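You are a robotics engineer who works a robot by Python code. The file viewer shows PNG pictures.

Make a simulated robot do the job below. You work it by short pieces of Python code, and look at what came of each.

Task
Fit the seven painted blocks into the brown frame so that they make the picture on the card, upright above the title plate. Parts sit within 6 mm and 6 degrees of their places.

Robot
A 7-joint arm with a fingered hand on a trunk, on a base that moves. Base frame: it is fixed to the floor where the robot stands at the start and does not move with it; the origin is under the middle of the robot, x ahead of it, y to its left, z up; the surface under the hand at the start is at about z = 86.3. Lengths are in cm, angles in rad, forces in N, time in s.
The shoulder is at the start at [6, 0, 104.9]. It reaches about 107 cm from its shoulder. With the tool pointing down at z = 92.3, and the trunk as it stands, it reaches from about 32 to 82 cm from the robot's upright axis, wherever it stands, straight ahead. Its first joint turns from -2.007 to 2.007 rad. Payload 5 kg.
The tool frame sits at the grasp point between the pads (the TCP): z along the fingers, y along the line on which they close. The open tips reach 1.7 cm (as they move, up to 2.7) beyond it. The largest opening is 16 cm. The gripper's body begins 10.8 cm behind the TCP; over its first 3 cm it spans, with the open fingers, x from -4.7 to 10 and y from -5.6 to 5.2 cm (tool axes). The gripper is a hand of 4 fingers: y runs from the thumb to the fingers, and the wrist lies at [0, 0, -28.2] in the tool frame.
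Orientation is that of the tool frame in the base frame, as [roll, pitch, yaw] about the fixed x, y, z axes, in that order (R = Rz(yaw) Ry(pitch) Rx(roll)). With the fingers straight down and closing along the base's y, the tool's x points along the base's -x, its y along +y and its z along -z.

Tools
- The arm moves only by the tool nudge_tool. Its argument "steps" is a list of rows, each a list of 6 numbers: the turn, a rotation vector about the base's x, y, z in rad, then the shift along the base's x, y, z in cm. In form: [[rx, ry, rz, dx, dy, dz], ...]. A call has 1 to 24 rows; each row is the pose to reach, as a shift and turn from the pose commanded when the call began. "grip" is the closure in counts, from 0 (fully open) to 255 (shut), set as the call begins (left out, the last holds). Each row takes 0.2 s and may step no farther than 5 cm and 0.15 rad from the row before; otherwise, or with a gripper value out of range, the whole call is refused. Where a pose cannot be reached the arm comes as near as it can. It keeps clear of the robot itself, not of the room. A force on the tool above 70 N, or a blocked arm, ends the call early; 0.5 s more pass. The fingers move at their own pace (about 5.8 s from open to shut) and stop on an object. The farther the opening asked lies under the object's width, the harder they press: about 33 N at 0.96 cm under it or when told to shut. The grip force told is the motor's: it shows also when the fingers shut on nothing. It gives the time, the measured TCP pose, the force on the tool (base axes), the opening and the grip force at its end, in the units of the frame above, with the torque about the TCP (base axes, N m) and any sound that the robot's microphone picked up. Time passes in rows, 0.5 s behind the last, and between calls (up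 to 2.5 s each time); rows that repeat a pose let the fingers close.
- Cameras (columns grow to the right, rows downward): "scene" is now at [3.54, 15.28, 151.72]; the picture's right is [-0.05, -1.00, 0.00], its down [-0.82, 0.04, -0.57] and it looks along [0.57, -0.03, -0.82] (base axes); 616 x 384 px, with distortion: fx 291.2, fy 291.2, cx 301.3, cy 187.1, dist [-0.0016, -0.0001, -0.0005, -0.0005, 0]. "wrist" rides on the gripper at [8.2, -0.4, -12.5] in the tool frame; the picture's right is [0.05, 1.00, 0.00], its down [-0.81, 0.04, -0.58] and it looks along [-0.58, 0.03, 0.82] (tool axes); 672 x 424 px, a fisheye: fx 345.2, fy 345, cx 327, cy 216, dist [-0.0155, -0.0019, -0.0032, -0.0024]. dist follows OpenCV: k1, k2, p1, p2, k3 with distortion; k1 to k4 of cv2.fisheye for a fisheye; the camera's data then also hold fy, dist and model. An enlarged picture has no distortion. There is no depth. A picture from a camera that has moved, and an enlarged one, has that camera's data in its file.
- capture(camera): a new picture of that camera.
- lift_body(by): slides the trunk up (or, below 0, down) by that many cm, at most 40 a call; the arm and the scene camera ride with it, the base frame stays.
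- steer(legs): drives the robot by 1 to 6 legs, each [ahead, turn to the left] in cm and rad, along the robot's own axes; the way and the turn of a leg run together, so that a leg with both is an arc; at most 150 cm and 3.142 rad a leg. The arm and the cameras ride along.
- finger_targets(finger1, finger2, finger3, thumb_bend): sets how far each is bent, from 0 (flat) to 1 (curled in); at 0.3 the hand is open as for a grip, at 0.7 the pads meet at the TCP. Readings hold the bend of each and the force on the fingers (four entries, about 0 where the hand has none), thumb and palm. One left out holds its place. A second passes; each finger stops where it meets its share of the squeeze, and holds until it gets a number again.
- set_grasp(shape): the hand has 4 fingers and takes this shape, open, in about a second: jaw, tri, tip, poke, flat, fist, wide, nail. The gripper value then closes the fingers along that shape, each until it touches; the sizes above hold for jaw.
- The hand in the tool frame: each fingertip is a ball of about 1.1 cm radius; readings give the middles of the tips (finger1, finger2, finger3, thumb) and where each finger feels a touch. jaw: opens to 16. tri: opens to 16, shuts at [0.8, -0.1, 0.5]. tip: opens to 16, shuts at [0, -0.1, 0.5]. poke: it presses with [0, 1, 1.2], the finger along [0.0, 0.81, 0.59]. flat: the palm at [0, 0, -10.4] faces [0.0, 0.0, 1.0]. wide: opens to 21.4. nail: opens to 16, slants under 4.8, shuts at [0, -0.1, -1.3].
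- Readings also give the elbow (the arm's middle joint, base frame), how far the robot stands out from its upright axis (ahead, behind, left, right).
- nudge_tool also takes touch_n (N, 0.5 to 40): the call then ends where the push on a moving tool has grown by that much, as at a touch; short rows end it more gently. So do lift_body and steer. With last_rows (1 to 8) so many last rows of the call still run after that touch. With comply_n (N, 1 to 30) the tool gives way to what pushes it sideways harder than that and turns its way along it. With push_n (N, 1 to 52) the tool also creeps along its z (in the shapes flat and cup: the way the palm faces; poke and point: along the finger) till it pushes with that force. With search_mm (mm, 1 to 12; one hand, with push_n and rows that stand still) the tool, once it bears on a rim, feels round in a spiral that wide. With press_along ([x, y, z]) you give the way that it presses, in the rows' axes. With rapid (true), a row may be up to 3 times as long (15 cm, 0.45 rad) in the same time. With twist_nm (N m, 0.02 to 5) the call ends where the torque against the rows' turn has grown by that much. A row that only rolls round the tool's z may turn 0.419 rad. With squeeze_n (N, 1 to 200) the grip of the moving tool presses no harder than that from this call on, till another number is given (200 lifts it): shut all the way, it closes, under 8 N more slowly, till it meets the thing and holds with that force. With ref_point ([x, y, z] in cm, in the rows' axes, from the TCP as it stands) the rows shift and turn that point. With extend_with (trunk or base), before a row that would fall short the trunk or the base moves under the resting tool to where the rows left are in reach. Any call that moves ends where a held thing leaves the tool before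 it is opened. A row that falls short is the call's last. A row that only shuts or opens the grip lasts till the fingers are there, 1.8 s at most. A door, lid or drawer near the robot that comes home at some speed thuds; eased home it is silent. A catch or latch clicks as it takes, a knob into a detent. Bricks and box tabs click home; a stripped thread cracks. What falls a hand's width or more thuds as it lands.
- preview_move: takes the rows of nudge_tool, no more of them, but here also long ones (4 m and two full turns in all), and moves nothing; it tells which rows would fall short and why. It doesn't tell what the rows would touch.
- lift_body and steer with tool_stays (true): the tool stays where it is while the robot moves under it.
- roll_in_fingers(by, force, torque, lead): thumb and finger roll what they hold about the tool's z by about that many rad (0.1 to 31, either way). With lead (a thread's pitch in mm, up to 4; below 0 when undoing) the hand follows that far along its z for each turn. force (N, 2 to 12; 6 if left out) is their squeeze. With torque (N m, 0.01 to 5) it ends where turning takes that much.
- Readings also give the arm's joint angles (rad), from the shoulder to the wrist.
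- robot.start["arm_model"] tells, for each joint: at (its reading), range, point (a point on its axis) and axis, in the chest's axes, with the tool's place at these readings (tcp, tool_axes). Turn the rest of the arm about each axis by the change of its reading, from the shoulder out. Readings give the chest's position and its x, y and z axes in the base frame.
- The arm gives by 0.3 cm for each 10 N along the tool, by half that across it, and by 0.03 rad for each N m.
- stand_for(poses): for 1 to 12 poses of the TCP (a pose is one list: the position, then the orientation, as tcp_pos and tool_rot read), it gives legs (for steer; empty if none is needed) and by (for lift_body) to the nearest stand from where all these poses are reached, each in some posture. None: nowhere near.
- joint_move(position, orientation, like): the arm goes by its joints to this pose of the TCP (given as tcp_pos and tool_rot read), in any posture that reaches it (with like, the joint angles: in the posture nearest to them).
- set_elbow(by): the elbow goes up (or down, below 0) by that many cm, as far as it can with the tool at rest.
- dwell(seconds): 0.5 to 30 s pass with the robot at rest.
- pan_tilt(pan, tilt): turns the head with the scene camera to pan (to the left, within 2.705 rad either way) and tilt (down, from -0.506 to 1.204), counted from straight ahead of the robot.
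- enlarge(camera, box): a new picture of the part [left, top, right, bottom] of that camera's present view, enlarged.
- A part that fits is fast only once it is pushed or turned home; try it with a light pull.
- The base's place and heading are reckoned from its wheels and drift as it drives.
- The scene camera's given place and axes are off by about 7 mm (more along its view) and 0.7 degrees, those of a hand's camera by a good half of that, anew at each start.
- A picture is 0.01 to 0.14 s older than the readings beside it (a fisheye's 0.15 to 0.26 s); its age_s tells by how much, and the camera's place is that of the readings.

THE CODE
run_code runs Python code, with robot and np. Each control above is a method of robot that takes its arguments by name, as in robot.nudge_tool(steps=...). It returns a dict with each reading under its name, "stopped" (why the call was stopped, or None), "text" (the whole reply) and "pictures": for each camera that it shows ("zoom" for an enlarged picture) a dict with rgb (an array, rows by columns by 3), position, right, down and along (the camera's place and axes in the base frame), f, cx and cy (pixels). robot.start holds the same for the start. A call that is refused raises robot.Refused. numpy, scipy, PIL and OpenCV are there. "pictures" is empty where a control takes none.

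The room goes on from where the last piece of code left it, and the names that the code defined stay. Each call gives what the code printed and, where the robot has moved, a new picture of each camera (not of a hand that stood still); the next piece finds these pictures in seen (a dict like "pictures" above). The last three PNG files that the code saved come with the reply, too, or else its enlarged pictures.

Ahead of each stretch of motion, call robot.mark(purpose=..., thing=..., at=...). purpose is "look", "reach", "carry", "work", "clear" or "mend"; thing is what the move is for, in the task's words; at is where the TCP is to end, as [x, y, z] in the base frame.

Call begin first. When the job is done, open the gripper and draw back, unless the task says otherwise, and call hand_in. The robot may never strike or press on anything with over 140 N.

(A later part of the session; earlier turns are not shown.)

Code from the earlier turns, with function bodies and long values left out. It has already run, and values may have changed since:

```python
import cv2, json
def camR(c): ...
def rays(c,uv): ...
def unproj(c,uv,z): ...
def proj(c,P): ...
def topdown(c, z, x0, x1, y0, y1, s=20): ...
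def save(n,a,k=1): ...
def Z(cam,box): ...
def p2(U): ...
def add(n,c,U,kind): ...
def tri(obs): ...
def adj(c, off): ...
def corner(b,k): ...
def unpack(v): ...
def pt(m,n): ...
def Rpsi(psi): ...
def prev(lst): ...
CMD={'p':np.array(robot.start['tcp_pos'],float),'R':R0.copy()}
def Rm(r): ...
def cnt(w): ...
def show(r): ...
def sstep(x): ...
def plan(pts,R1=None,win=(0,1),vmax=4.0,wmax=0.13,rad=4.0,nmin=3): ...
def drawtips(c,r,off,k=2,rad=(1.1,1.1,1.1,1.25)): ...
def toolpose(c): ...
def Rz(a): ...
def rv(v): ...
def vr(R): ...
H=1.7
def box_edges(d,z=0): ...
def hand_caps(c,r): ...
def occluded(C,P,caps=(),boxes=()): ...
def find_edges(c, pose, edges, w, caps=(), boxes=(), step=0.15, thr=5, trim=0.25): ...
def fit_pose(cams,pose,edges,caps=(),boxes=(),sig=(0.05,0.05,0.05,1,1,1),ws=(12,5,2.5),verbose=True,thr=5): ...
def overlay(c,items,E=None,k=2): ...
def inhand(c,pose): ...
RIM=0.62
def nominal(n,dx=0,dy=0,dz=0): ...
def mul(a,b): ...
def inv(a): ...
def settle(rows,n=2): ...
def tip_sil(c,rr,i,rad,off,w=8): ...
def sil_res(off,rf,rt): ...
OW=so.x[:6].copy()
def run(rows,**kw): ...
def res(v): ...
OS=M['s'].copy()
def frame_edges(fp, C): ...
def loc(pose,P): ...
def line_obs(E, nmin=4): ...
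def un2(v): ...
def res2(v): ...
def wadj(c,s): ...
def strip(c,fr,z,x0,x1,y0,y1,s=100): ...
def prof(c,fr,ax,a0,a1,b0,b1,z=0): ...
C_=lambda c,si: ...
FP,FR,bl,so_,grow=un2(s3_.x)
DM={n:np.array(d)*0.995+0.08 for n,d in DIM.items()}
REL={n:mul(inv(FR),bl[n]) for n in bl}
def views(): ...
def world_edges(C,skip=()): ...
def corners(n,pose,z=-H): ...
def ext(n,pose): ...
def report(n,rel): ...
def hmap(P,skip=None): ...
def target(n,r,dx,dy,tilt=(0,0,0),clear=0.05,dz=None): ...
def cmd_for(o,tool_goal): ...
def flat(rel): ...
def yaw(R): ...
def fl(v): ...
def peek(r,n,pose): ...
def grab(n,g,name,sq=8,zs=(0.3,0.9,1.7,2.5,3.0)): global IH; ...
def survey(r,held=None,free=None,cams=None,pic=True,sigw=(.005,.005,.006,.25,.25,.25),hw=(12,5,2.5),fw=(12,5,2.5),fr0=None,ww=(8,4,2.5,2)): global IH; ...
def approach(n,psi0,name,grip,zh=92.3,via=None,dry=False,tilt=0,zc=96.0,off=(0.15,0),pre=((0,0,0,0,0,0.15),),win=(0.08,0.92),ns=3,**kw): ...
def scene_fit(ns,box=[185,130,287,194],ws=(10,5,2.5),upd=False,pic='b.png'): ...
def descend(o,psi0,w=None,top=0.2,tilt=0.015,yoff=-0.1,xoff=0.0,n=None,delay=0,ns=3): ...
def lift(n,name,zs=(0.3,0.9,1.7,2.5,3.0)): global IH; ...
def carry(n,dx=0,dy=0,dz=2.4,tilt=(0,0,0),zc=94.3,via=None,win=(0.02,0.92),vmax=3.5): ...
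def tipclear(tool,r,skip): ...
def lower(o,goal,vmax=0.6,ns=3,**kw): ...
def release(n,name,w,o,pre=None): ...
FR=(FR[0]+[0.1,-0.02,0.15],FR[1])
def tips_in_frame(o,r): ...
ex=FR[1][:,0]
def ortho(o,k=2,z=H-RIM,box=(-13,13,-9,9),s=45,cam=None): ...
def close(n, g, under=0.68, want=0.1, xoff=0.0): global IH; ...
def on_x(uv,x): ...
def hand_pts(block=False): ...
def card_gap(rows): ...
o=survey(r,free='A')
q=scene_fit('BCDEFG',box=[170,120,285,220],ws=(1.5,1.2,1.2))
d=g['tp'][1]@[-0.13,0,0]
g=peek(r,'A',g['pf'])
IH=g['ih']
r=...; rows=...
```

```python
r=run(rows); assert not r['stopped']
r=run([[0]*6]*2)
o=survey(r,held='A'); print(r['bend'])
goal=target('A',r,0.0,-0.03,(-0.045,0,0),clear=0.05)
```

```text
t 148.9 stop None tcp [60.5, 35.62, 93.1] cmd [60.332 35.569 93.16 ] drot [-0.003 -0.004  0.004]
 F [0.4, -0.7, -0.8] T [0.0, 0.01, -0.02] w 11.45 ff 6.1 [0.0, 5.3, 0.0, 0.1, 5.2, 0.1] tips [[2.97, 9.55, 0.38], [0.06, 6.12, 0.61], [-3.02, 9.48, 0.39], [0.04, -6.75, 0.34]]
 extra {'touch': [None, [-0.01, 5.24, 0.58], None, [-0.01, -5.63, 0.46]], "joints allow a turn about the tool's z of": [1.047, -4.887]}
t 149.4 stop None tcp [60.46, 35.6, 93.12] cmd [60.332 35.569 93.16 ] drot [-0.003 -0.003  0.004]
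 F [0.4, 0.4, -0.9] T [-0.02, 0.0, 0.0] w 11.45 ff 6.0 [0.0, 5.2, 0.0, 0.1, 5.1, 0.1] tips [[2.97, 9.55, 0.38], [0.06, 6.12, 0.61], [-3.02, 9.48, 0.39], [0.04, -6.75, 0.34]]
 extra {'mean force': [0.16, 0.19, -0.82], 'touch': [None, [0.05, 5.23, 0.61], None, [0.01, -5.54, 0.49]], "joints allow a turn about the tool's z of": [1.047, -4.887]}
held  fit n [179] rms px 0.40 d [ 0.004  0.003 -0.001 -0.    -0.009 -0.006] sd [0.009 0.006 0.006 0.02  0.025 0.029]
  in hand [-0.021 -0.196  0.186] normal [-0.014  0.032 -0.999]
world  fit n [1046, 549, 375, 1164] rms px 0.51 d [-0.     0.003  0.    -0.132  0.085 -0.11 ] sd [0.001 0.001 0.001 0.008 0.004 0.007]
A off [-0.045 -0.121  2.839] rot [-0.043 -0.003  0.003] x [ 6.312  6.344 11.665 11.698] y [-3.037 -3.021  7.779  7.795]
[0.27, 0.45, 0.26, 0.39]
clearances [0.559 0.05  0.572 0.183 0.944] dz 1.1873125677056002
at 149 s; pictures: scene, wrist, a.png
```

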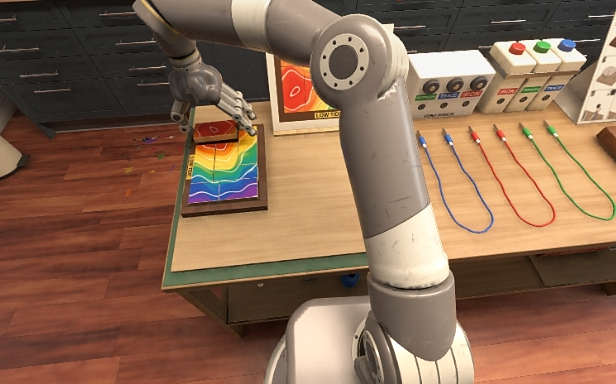

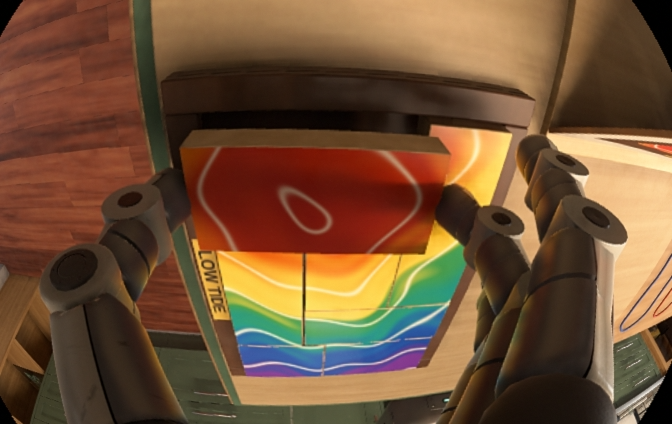

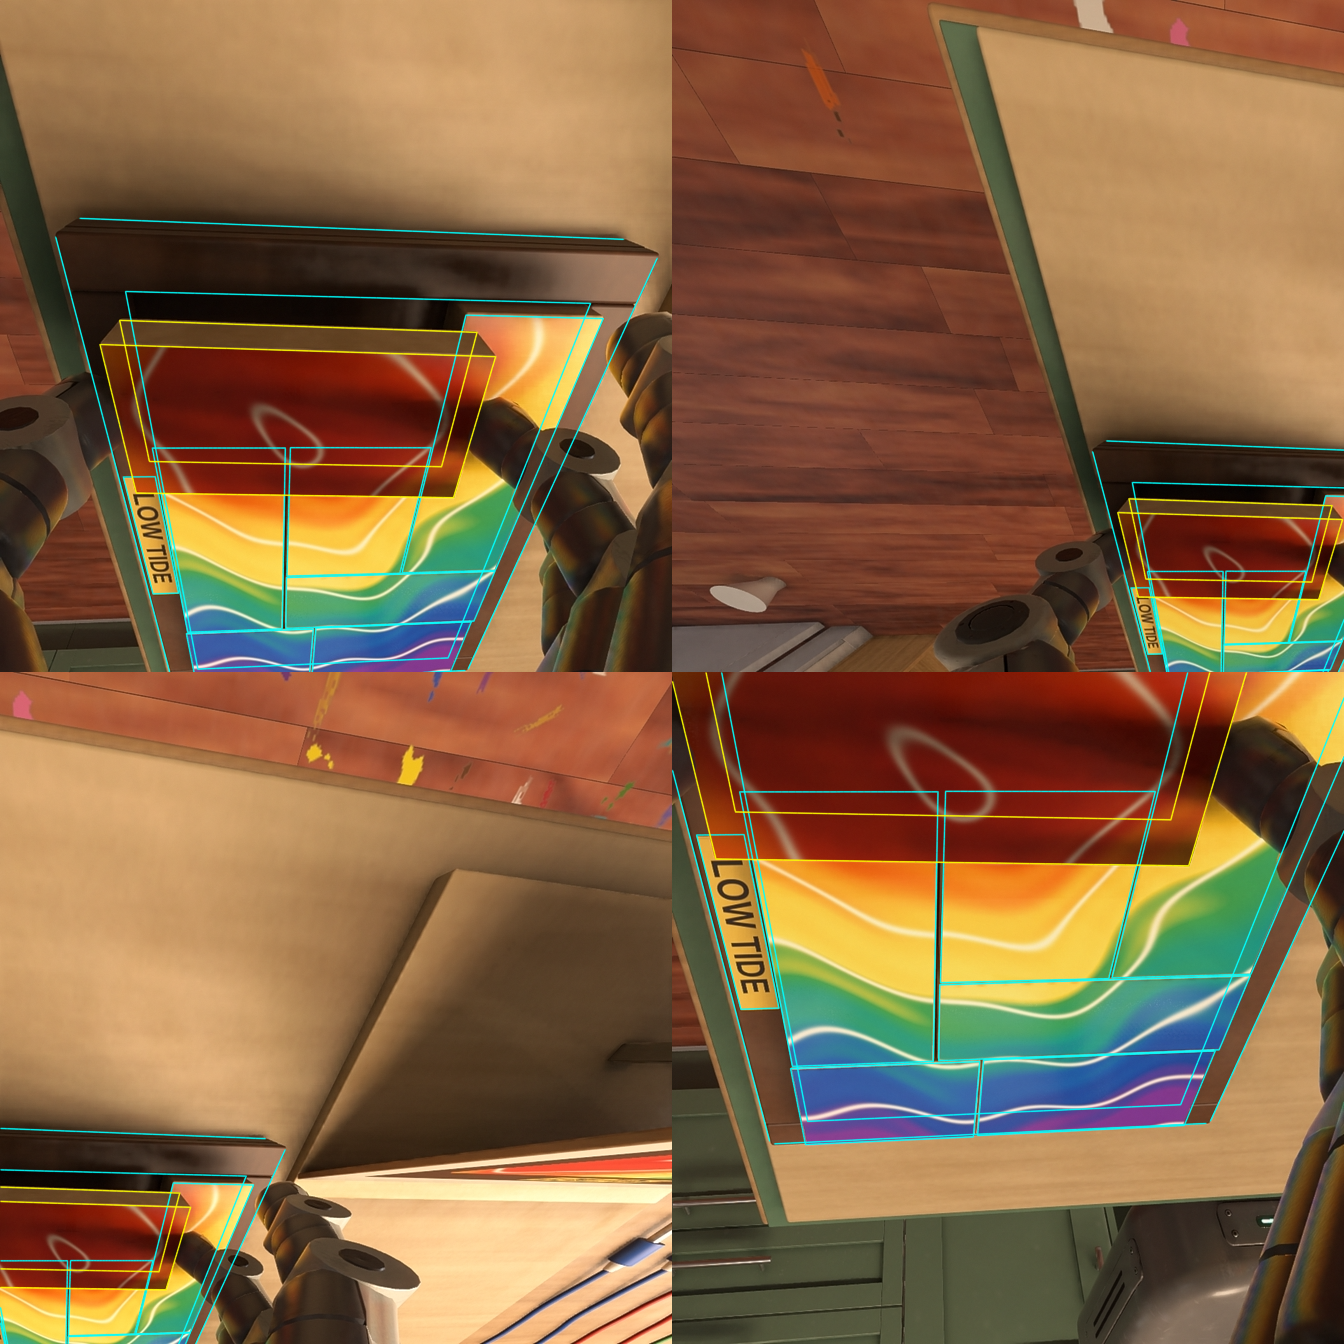

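```python
tA=(-0.04,0,0)
goal=target('A',r,0.015,-0.01,tA,dz=2.08)
r=lower(o,goal,vmax=0.4)
o=survey(r,held='A',hw=(3,2.5,2),pic=False)
def in_frame_cam(c,fr):
    d=dict(c); d['position']=loc(fr,c['position'])
    for k in ('right','down','along'): d[k]=fr[1].T@c[k]
    return d
def cross(o,r,n,box=[178,105,280,169]):
    sh=Z('scene',box); c=wadj(adj(sh,OS),so_[0]); we=world_edges(loc(FR,c['position']),[n])
    ob=[(mul(FR,(p-[0,0,.15],R)),DM[m]-0.3,H) for m,(p,R) in REL.items() if m!=n]+[(mul(FR,o['rel']),DM[n]+.3,H+.1)]
    fr,_=fit_pose([c],FR,we,hand_caps(o['cams'][0],r),ob,sig=(.001,.001,.003,.2,.2,.03),ws=(4,2,1.5),verbose=False)
    cf=in_frame_cam(c,fr); cw=in_frame_cam(adj(o['cams'][0],OW),o['fr']); caps=[(loc(o['fr'],a),loc(o['fr'],b),ra) for a,b,ra in hand_caps(o['cams'][0],r)]
    ps,E=fit_pose([cf],o['rel'],box_edges(DM[n]),caps,sig=(.001,.001,.01,.3,.3,.005),ws=(3,2,1.5)); print('scene',end=' '); report(n,ps)
    ps,E=fit_pose([cf,cf,cf,cw],o['rel'],box_edges(DM[n]),caps,sig=(.005,.005,.01,.3,.3,.3),ws=(3,2,1.5)); print('both',end=' '); report(n,ps)
    save('b.png',overlay(cf,[(o['rel'],box_edges(DM[n])+box_edges(DM[n],-H),(255,255,0))]))
cross(o,r,'A')
```

```text
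clearances [1.448 0.911 1.417 1.111 1.864] dz 2.08
move [ 0.057  0.108 -0.76 ] [ 0.003  0.003 -0.003]
t 150.7 stop None tcp [60.39, 35.68, 92.44] cmd [60.389 35.678 92.4  ] drot [-0.006 -0.006  0.007]
 F [-0.9, -0.3, -0.5] T [0.03, -0.01, -0.02] w 11.45 ff 5.9 [0.1, 5.1, 0.0, 0.0, 5.2, 0.0] tips [[2.97, 9.55, 0.38], [0.06, 6.12, 0.61], [-3.02, 9.48, 0.39], [0.04, -6.75, 0.34]]
 extra {'mean force': [-0.09, 0.29, -0.82], 'touch': [None, [-0.01, 5.31, 0.62], None, [0.08, -5.56, 0.55]], "joints allow a turn about the tool's z of": [1.047, -4.887]}
held  fit n [176] rms px 0.39 d [-0.    -0.    -0.     0.005 -0.004  0.007] sd [0.004 0.003 0.004 0.017 0.016 0.023]
  in hand [-0.016 -0.192  0.18 ] normal [-0.014  0.032 -0.999]
world  fit n [813, 401, 186, 977] rms px 0.50 d [-0.     0.002 -0.001 -0.202  0.157 -0.124] sd [0.001 0.001 0.001 0.008 0.005 0.008]
A off [-0.025  0.016  2.051] rot [-0.043 -0.001  0.002] x [ 6.335  6.361 11.688 11.715] y [-2.898 -2.885  7.918  7.931]
  fit n [125] rms px 0.28 d [ 0.     0.    -0.006 -0.077 -0.01  -0.   ] sd [0.001 0.001 0.005 0.019 0.024 0.005]
scene A off [-0.102  0.007  2.051] rot [-0.043 -0.001 -0.003] x [ 6.254  6.287 11.608 11.641] y [-2.909 -2.893  7.907  7.923]
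  fit n [165, 165, 165, 137] rms px 0.39 d [ 0.002  0.018 -0.004  0.024 -0.003 -0.022] sd [0.002 0.003 0.002 0.008 0.011 0.008]
both A off [-0.032  0.017  2.028] rot [-0.041  0.017 -0.001] x [ 6.337  6.346 11.69  11.699] y [-2.896 -2.887  7.921  7.93 ]
at 151 s; pictures: scene, wrist, b.png
```

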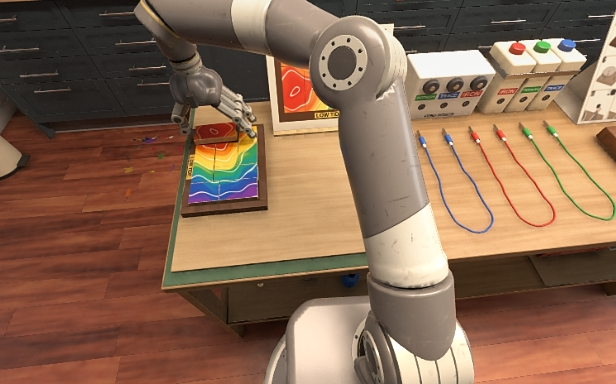

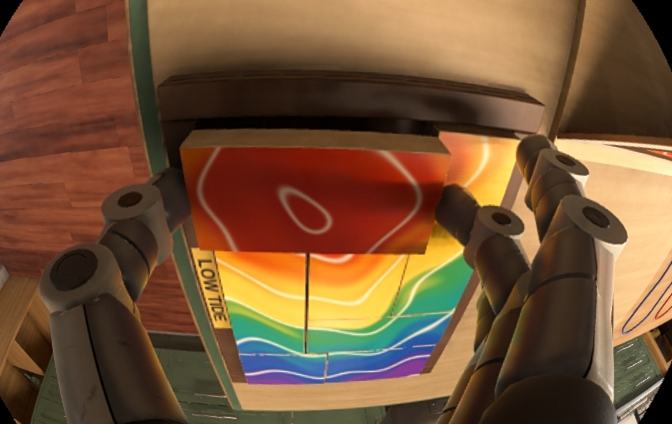

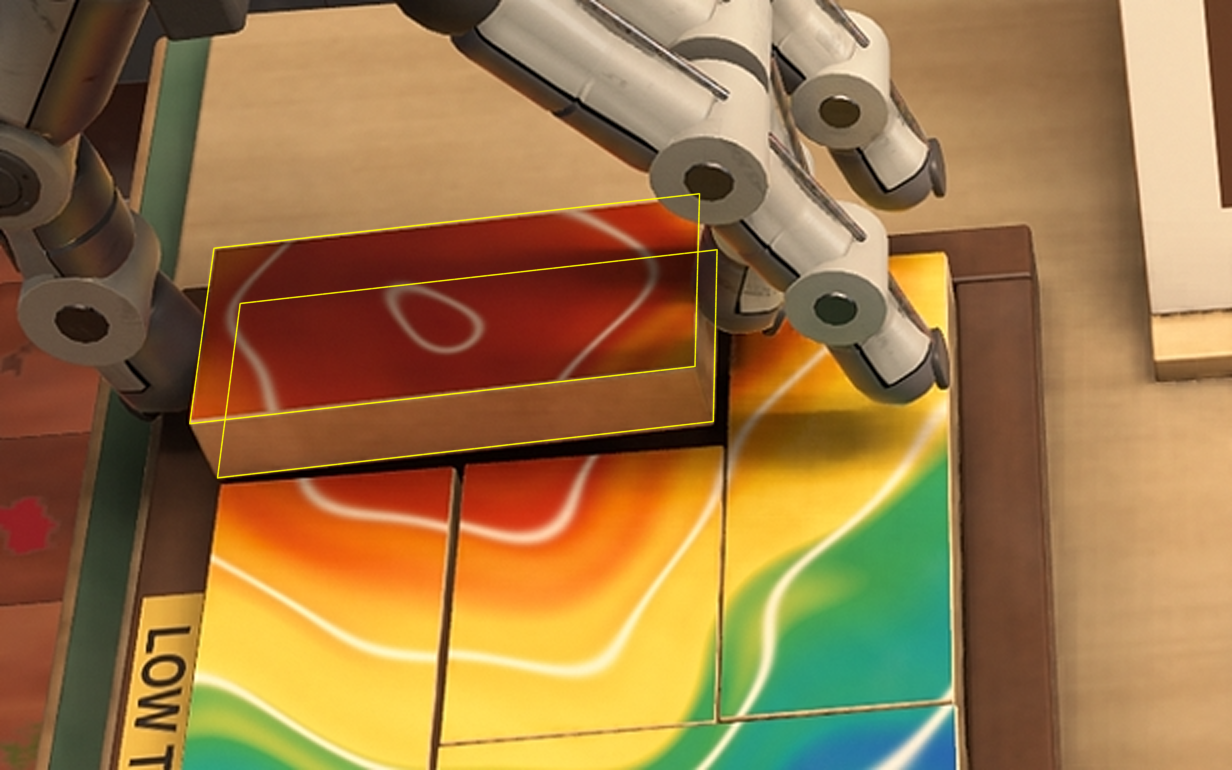

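```python
goal=target('A',r,0.02,-0.03,(-0.041,-0.002,0),clear=0.13)
r=lower(o,goal,vmax=0.35)
o=survey(r,held='A',hw=(4,2.5,2),pic=False); print(tipclear(mul(inv(o['fr']),o['tp']),r,'A'))
cross(o,r,'A')
```

```text
clearances [0.675 0.13  0.633 0.317 1.072] dz 1.299479497771531
move [ 0.044 -0.049 -0.751] [ 0.002 -0.001 -0.002]
t 152.2 stop None tcp [60.58, 35.47, 91.54] cmd [60.434 35.629 91.649] drot [-0.002 -0.004 -0.   ]
 F [0.6, 0.1, 0.9] T [-0.04, 0.01, -0.02] w 11.41 ff 5.9 [0.1, 6.0, 0.0, 0.1, 5.3, 0.0] tips [[2.97, 9.55, 0.38], [0.06, 6.12, 0.61], [-3.02, 9.48, 0.39], [0.04, -6.75, 0.34]]
 extra {'mean force': [0.2, 0.18, 0.31], 'touch': [None, [0.14, 5.41, 0.69], None, [0.0, -5.69, 0.49]], "joints allow a turn about the tool's z of": [1.047, -4.887]}
held  fit n [172] rms px 0.38 d [ 0.    -0.    -0.     0.003  0.004  0.008] sd [0.004 0.003 0.004 0.017 0.015 0.022]
  in hand [-0.013 -0.195  0.171] normal [-0.015  0.032 -0.999]
world  fit n [969, 527, 273, 1155] rms px 0.52 d [-0.001  0.004 -0.    -0.064  0.133 -0.011] sd [0.001 0.001 0.001 0.008 0.004 0.006]
A off [ 0.005 -0.136  1.273] rot [-0.036 -0.003 -0.007] x [ 6.341  6.416 11.694 11.77 ] y [-3.063 -3.027  7.755  7.792]
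[0.553 0.068 0.555 0.314]
  fit n [99] rms px 0.32 d [ 0.     0.    -0.005  0.043 -0.019  0.   ] sd [0.001 0.001 0.005 0.021 0.024 0.005]
scene A off [ 0.048 -0.155  1.273] rot [-0.036 -0.002 -0.012] x [ 6.358  6.484 11.711 11.837] y [-3.095 -3.033  7.723  7.785]
  fit n [163, 163, 163, 171] rms px 0.50 d [ 0.003  0.016  0.    -0.003 -0.011 -0.032] sd [0.002 0.003 0.002 0.008 0.012 0.009]
both A off [-0.026 -0.141  1.241] rot [-0.033  0.014 -0.006] x [ 6.316  6.38  11.669 11.733] y [-3.068 -3.034  7.751  7.786]
at 152 s; pictures: scene, wrist, b.png
```

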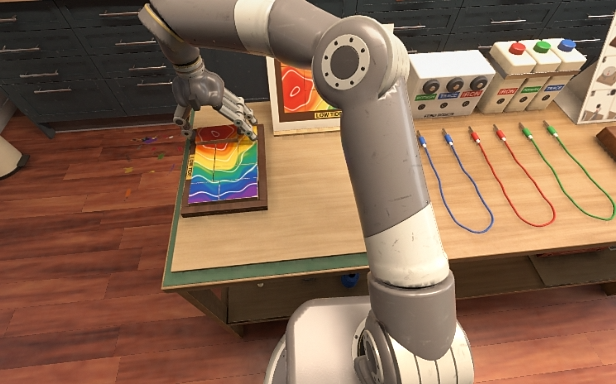

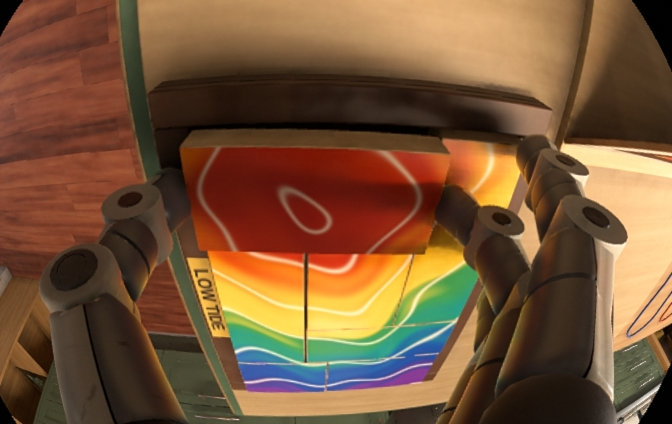

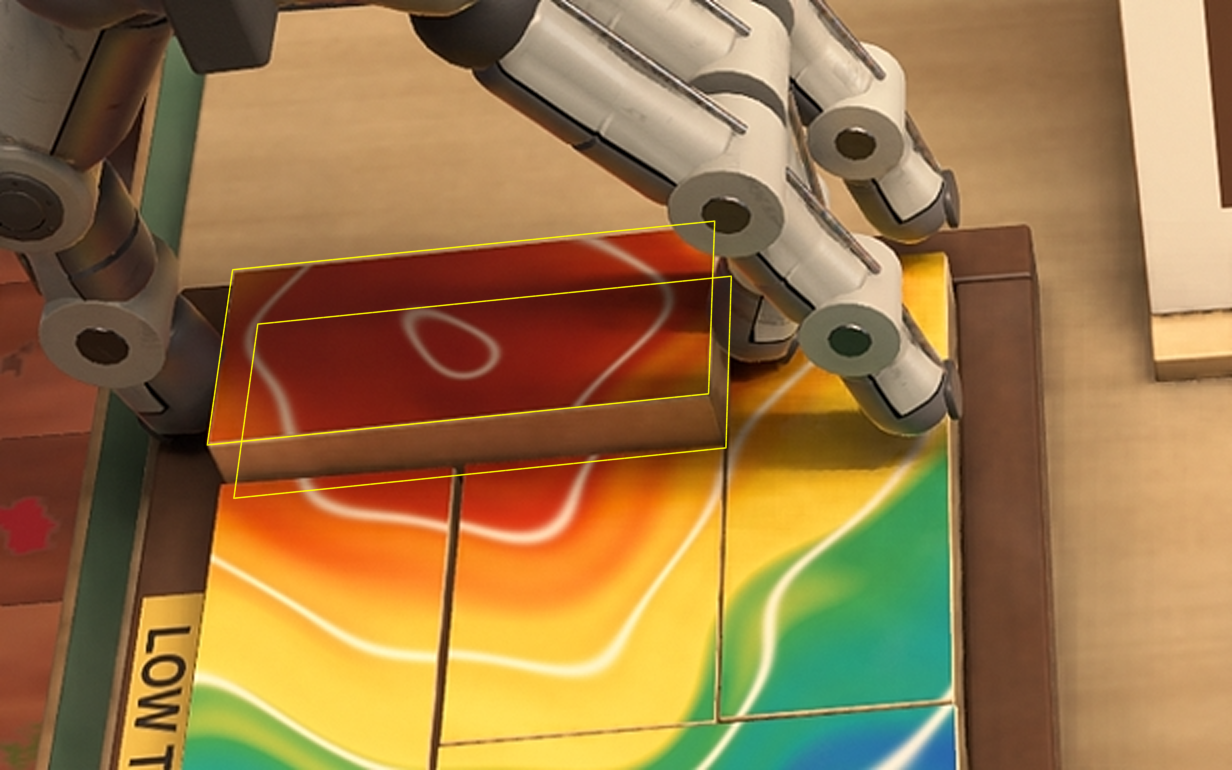

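```python
r=run(settle(np.array([np.r_[0,0,0.004,-ex*0.05+[0,0.05,0.05]]]),3))
o=survey(r,held='A',hw=(3,2.5,2),pic=False); cross(o,r,'A')
x,y=ext('A',o['rel'])
if x[-1]<11.745 and y[-1]<7.95 and corners('A',o['rel'])[:,2].max()<H-RIM-0.05:
    r=release('A','red block',14.0,o)
    o=survey(r,free='A',fw=(4,3,2),pic=False); report('A',o['rel'])
    c=Z('wrist',[120,40,560,420]); save('a.png',ortho(o,cam=c))
    sh=Z('scene',[178,105,280,169]); save('b.png',sh['rgb'],2)
```

```text
t 153.1 stop None tcp [60.35, 35.77, 91.62] cmd [60.384 35.676 91.699] drot [-0.002 -0.004 -0.004]
 F [-0.6, -0.1, -0.6] T [0.04, -0.02, -0.01] w 11.41 ff 5.7 [0.1, 5.4, 0.1, 0.0, 5.4, 0.1] tips [[2.97, 9.55, 0.38], [0.06, 6.12, 0.61], [-3.02, 9.48, 0.39], [0.04, -6.75, 0.34]]
 extra {'mean force': [0.02, 0.11, -0.52], 'touch': [None, [-0.02, 5.28, 0.64], None, [0.05, -5.69, 0.49]], "joints allow a turn about the tool's z of": [1.047, -4.887]}
held  fit n [173] rms px 0.38 d [ 0.    -0.    -0.     0.002  0.     0.002] sd [0.004 0.003 0.004 0.017 0.015 0.022]
  in hand [-0.011 -0.195  0.169] normal [-0.015  0.032 -0.999]
world  fit n [784, 449, 188, 891] rms px 0.54 d [-0.001  0.003 -0.    -0.095  0.122 -0.205] sd [0.001 0.001 0.001 0.008 0.005 0.009]
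A off [-0.022  0.03   1.292] rot [-0.036 -0.003 -0.007] x [ 6.313  6.39  11.667 11.743] y [-2.898 -2.861  7.921  7.958]
  fit n [99] rms px 0.32 d [ 0.     0.    -0.005  0.047 -0.024  0.   ] sd [0.001 0.001 0.005 0.021 0.024 0.005]
scene A off [0.025 0.006 1.292] rot [-0.036 -0.003 -0.012] x [ 6.331  6.466 11.684 11.819] y [-2.936 -2.87   7.882  7.948]
  fit n [162, 162, 162, 166] rms px 0.51 d [ 0.004  0.017 -0.     0.    -0.015 -0.032] sd [0.003 0.003 0.002 0.009 0.012 0.009]
both A off [-0.051  0.021  1.26 ] rot [-0.032  0.015 -0.007] x [ 6.286  6.359 11.639 11.712] y [-2.908 -2.869  7.912  7.951]
at 153 s; pictures: scene, wrist, b.png
```

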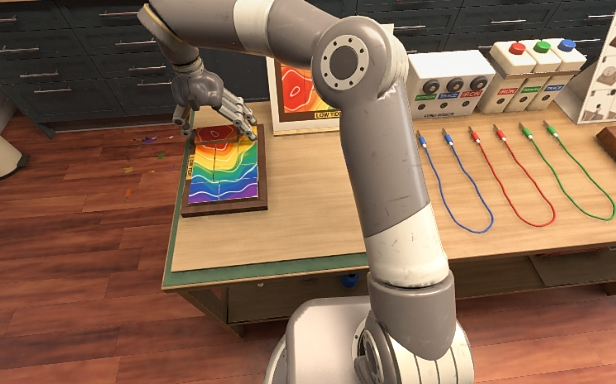

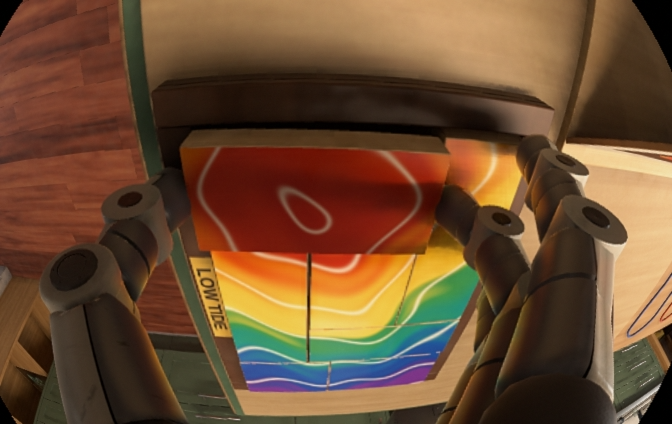

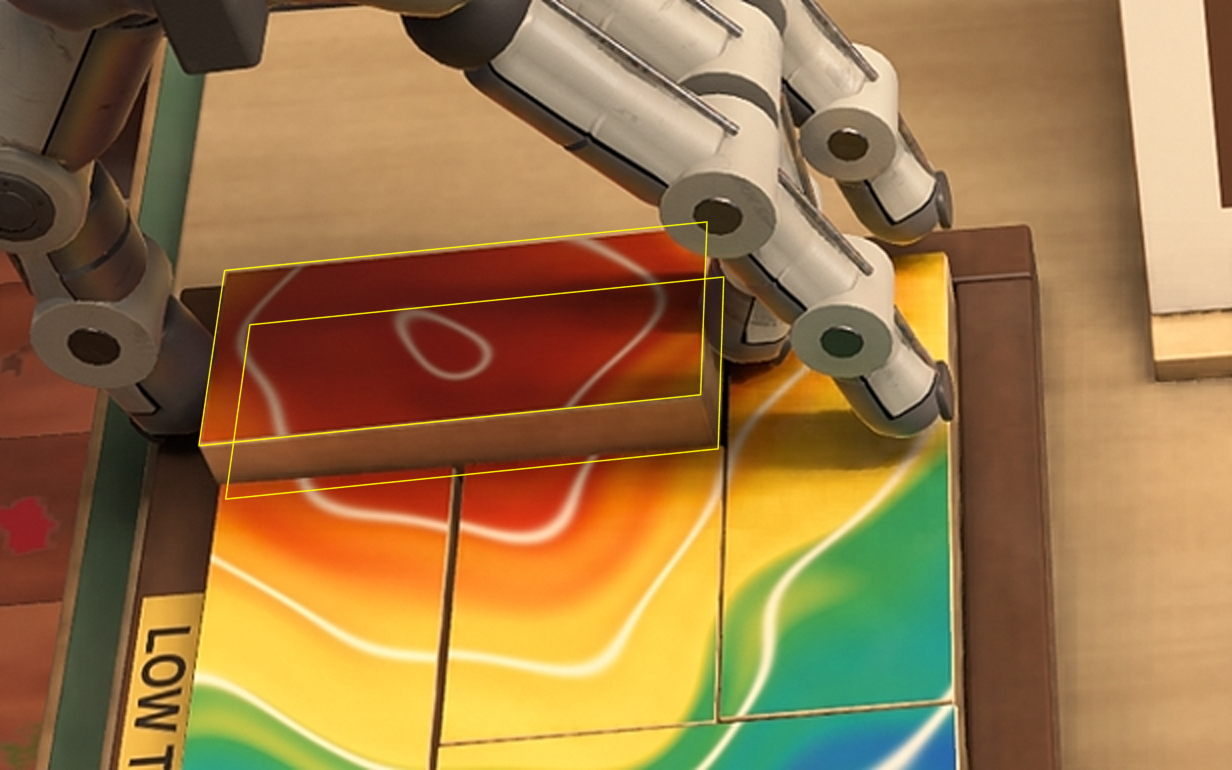

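```python
r=run(settle(np.array([np.r_[0,0,0.002,-ex*0.04+[0,-0.04,0.0]]]),3))
o=survey(r,held='A',hw=(3,2.5,2),pic=False)
x,y=ext('A',o['rel'])
if x[-1]<11.76 and y[-1]<7.97 and corners('A',o['rel'])[:,2].max()<H-RIM-0.05:
    r=release('A','red block',14.0,o)
    o=survey(r,free='A',fw=(4,3,2),pic=False); report('A',o['rel'])
    c=Z('wrist',[120,40,560,420]); save('a.png',ortho(o,cam=c))
    sh=Z('scene',[178,105,280,169]); save('b.png',sh['rgb'],2)
```

```text
t 154.0 stop None tcp [60.31, 35.72, 91.65] cmd [60.344 35.634 91.699] drot [-0.004 -0.002  0.002]
 F [0.3, -0.4, -1.5] T [-0.01, 0.01, 0.01] w 11.41 ff 6.3 [0.0, 5.4, 0.0, 0.0, 5.4, 0.1] tips [[2.97, 9.55, 0.38], [0.06, 6.12, 0.61], [-3.02, 9.48, 0.39], [0.04, -6.75, 0.34]]
 extra {'mean force': [0.28, -0.13, -0.54], 'touch': [None, [-0.05, 5.26, 0.59], None, [0.06, -5.58, 0.48]], "joints allow a turn about the tool's z of": [1.047, -4.887]}
held  fit n [173] rms px 0.39 d [ 0.    -0.001  0.    -0.001 -0.001 -0.002] sd [0.004 0.003 0.004 0.017 0.015 0.022]
  in hand [-0.012 -0.194  0.172] normal [-0.016  0.033 -0.999]
world  fit n [978, 540, 278, 1154] rms px 0.52 d [-0.001  0.003 -0.001 -0.071  0.12  -0.031] sd [0.001 0.001 0.001 0.007 0.003 0.006]
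A off [-0.062 -0.014  1.314] rot [-0.036 -0.002  0.003] x [ 6.298  6.324 11.651 11.678] y [-2.93  -2.916  7.889  7.902]
t 155.8 stop None tcp [60.35, 35.69, 91.56] cmd [60.344 35.634 91.699] drot [-0.004 -0.002  0.002]
 F [-0.3, 0.3, -0.2] T [0.03, 0.03, -0.02] w 13.96 ff 0.1 [0.0, 0.1, 0.0, 0.0, 0.0, 0.0] tips [[2.99, 12.5, -1.51], [-0.03, 8.0, 0.66], [-3.03, 12.35, -1.42], [-0.01, -8.28, 0.36]]
 extra {'mean force': [0.08, -0.09, -0.24], "joints allow a turn about the tool's z of": [1.047, -4.887]}
[0.01, 0.35, 0.02, 0.35]
world  fit n [1190, 674, 474, 1331] rms px 0.52 d [-0.001  0.002 -0.001 -0.075  0.121 -0.036] sd [0.001 0.001 0.    0.007 0.003 0.005]
free  fit n [193] rms px 0.45 d [-0.    -0.    -0.004 -0.032 -0.083  0.04 ] sd [0.002 0.002 0.004 0.018 0.012 0.024]
  in tool [-0.07  -0.177  1.409] axes [-1.    -0.002  0.014] [-0.014  0.068 -0.998]
A off [-0.098 -0.096  0.04 ] rot [-0.    -0.    -0.001] x [ 6.27   6.281 11.624 11.634] y [-3.011 -3.006  7.815  7.82 ]
at 156 s; pictures: scene, wrist, a.png, b.png
```

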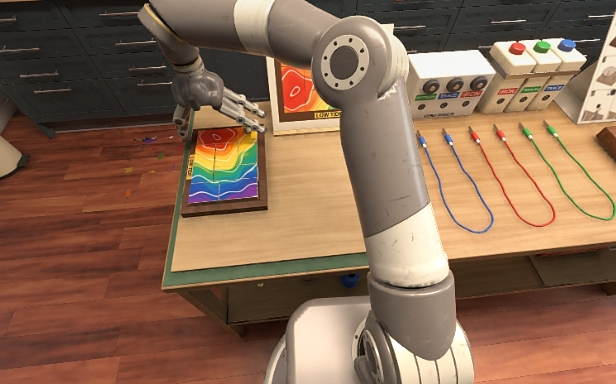

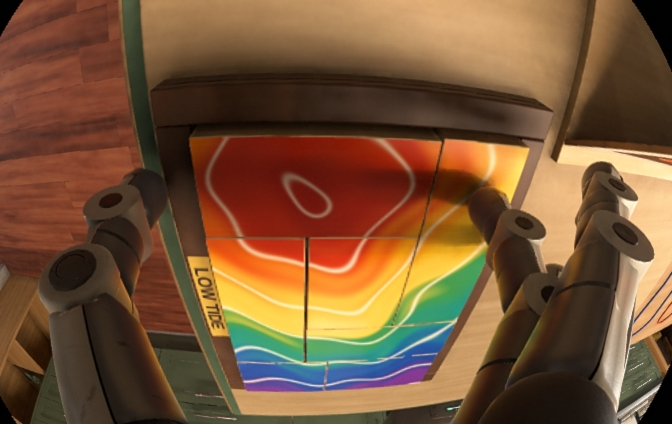

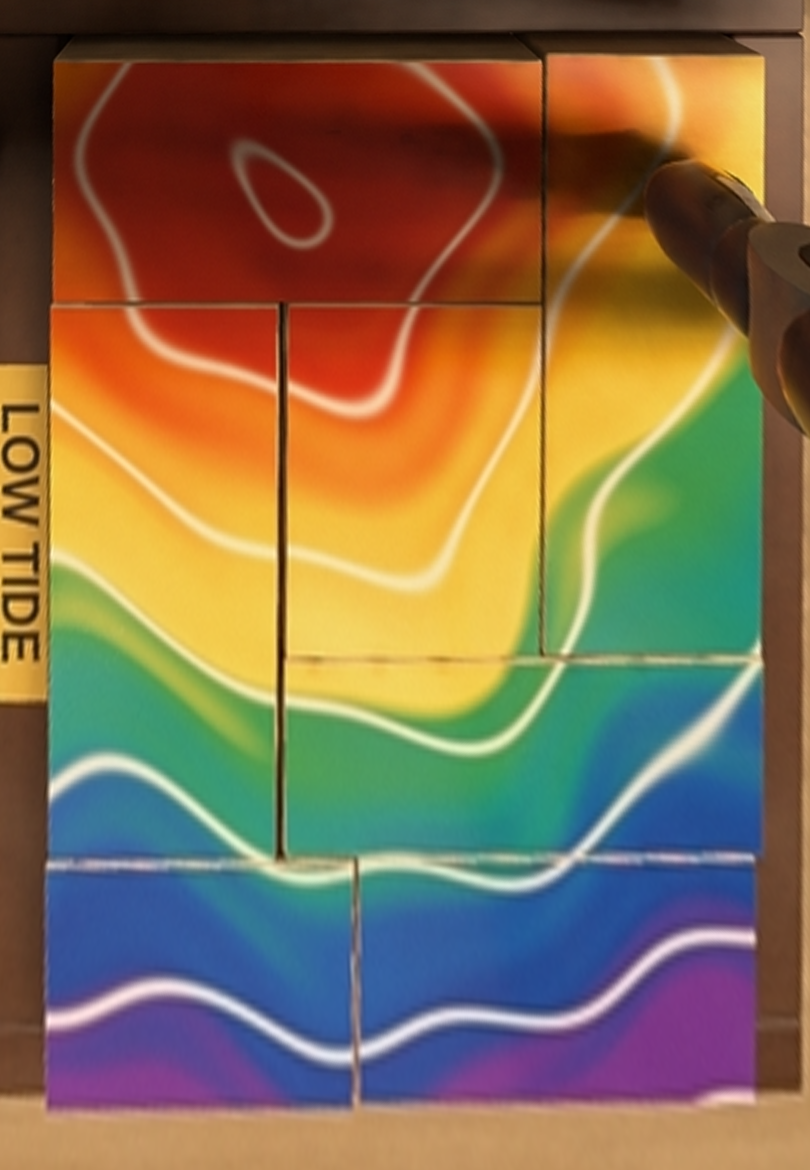

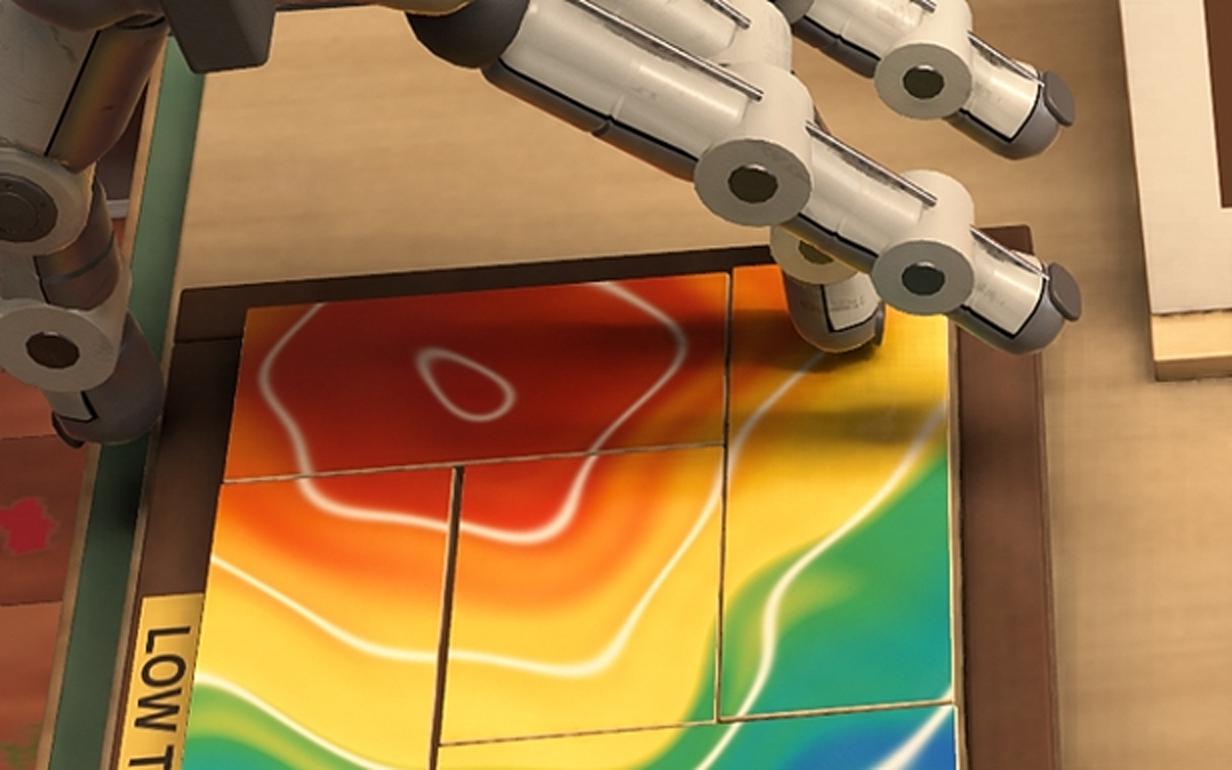

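```python
REL['A']=flat(o['rel']); p=CMD['p']; tg=np.array([53.0,35.5,110.0])
rows=settle(plan([[p[0],p[1],99],tg],Rpsi(-np.pi+0.048),win=(.2,.95),rad=4,vmax=3.3),3); print(card_gap(rows))
tx=robot.preview_move(steps=rows.tolist())['text']; assert tx.startswith('every')
robot.mark(purpose='clear',thing='red block',at=fl(tg))
r=run(rows,grip=0)
cams=[Z('wrist',[200,20,460,300])]+views()[:3]
o=survey(r,cams=cams,pic=False,ww=(6,3,2,1.5))
sh=Z('scene',[170,118,285,220]); c=wadj(adj(sh,OS),so_[0])
ob=[(mul(FR,(p_-[0,0,.15],R_)),DM[m]-0.3,H) for m,(p_,R_) in REL.items()]
fr,_=fit_pose([c],FR,frame_edges(FP,loc(FR,c['position'])),(),ob,sig=(.001,.001,.003,.2,.2,.03),ws=(6,3,2))
cf=in_frame_cam(c,fr); cw=in_frame_cam(adj(cams[0],OW),o['fr'])
for n in 'ABCDEFG':
    ps,_=fit_pose([cf,cw],REL[n],box_edges(DM[n]),sig=(.05,.05,.02,.3,.3,.3),ws=(2,1.5,1.2),verbose=False)
    nm=nominal(n); print(n,'off mm',np.round(10*(ps[0]-nm[0]),1),'deg',np.round(np.degrees(vr(ps[1]@nm[1].T)),1))
up=np.rot90(strip(adj(cams[0],OW),o['fr'],H-RIM,-14.5,14.5,-10.5,11,s=28))
card=Z('scene',[258,20,398,140])['rgb']; card=cv2.resize(card,None,fx=up.shape[0]/card.shape[0],fy=up.shape[0]/card.shape[0])
save('a.png',np.hstack([up,card[:up.shape[0]]])); save('b.png',sh['rgb'],2)
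```

```text
[ 1.081  1.751  3.084  4.995  7.238  9.551 11.916 13.538 14.085 14.085 14.085 14.085]
t 158.3 stop None tcp [53.06, 35.68, 109.92] cmd [ 53.   35.5 110. ] drot [-0.002  0.002  0.001]
 F [-0.7, -0.8, -0.3] T [0.0, 0.02, 0.0] w 15.96 ff 0.0 [0.0, 0.0, 0.0, 0.0, 0.1, 0.1] tips [[2.99, 12.5, -1.51], [0.08, 9.03, 0.69], [-2.96, 12.37, -1.45], [-0.06, -9.34, 0.49]]
 extra {'mean force': [-0.05, 0.22, 0.09], "joints allow a turn about the tool's z of": [1.222, -4.712]}
world  fit n [1617, 1914, 1625, 1776] rms px 0.42 d [ 0.     0.007 -0.002 -0.315  0.105 -0.043] sd [0.001 0.001 0.    0.005 0.003 0.011]
  fit n [645] rms px 0.31 d [-0.     0.     0.    -0.144 -0.011 -0.04 ] sd [0.001 0.001 0.001 0.023 0.013 0.025]
A off mm [-1.  -1.1  0.6] deg [ 0.2  1.2 -0. ]
B off mm [ 0.5 -0.5  0.1] deg [ 0.7  0.4 -0.1]
C off mm [-0.2 -0.9  0.4] deg [ 0.1 -1.7 -0. ]
D off mm [-0.2 -0.1  1. ] deg [ 1.6  0.5 -0.4]
E off mm [ 1.2 -0.2  0.3] deg [-1.   1.  -0.1]
F off mm [ 0.7  0.8 -0.1] deg [-0.1 -0.2 -0.1]
G off mm [1.6 0.9 0.2] deg [ 0.3 -1.2 -0.1]
at 158 s; pictures: scene, wrist, a.png, b.png
```

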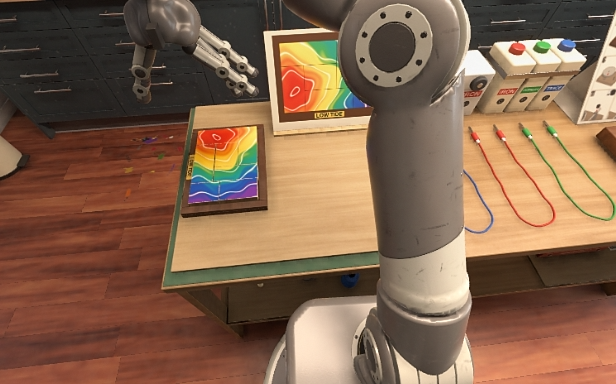

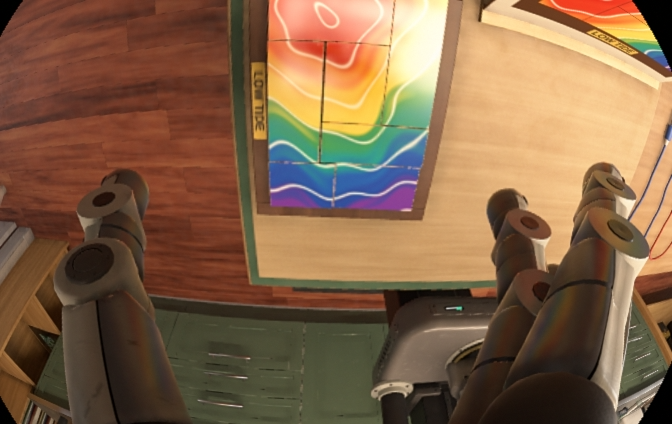

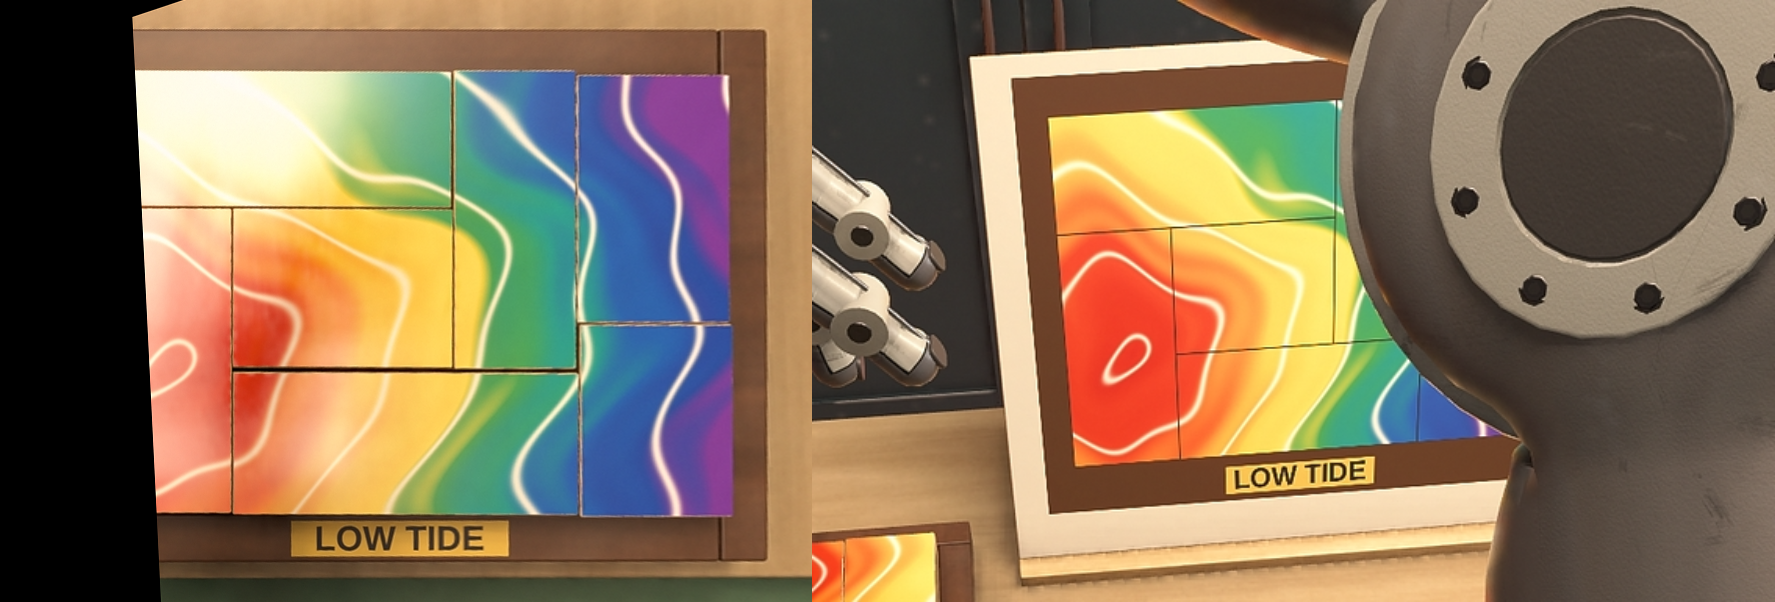

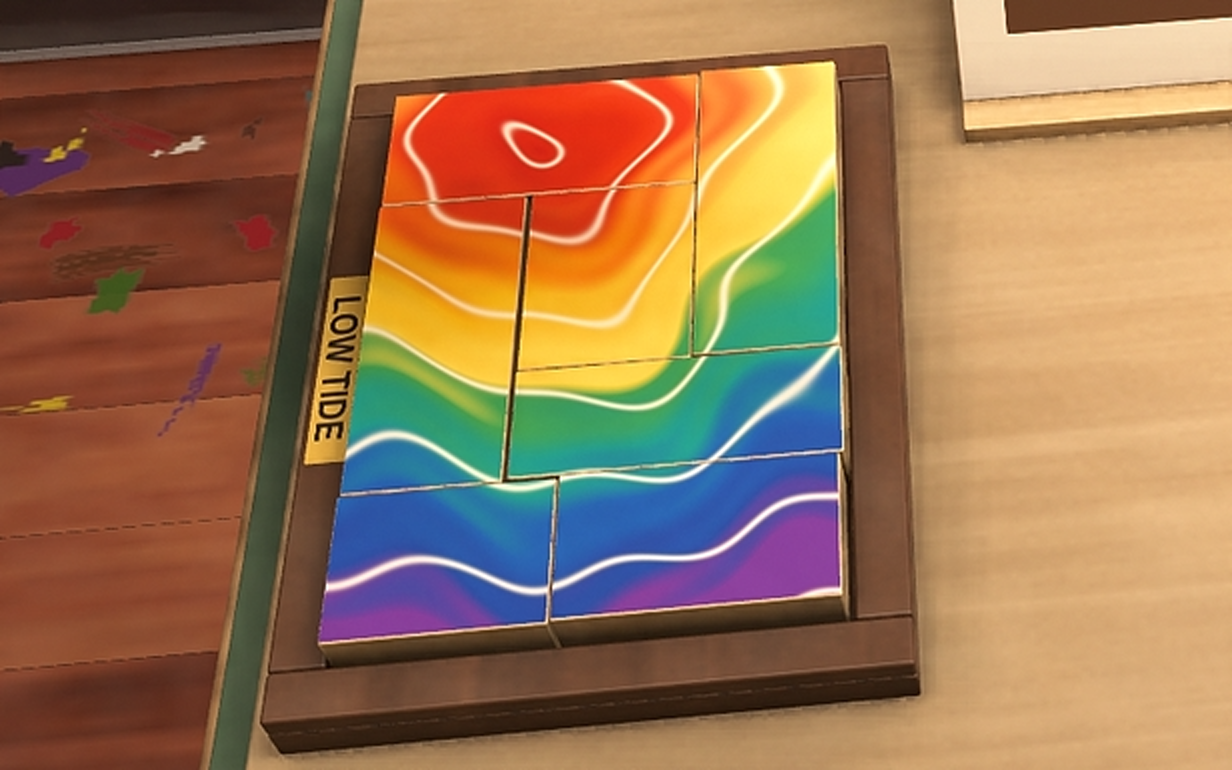

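Request:
hand_in()

```text
Handed in.
```

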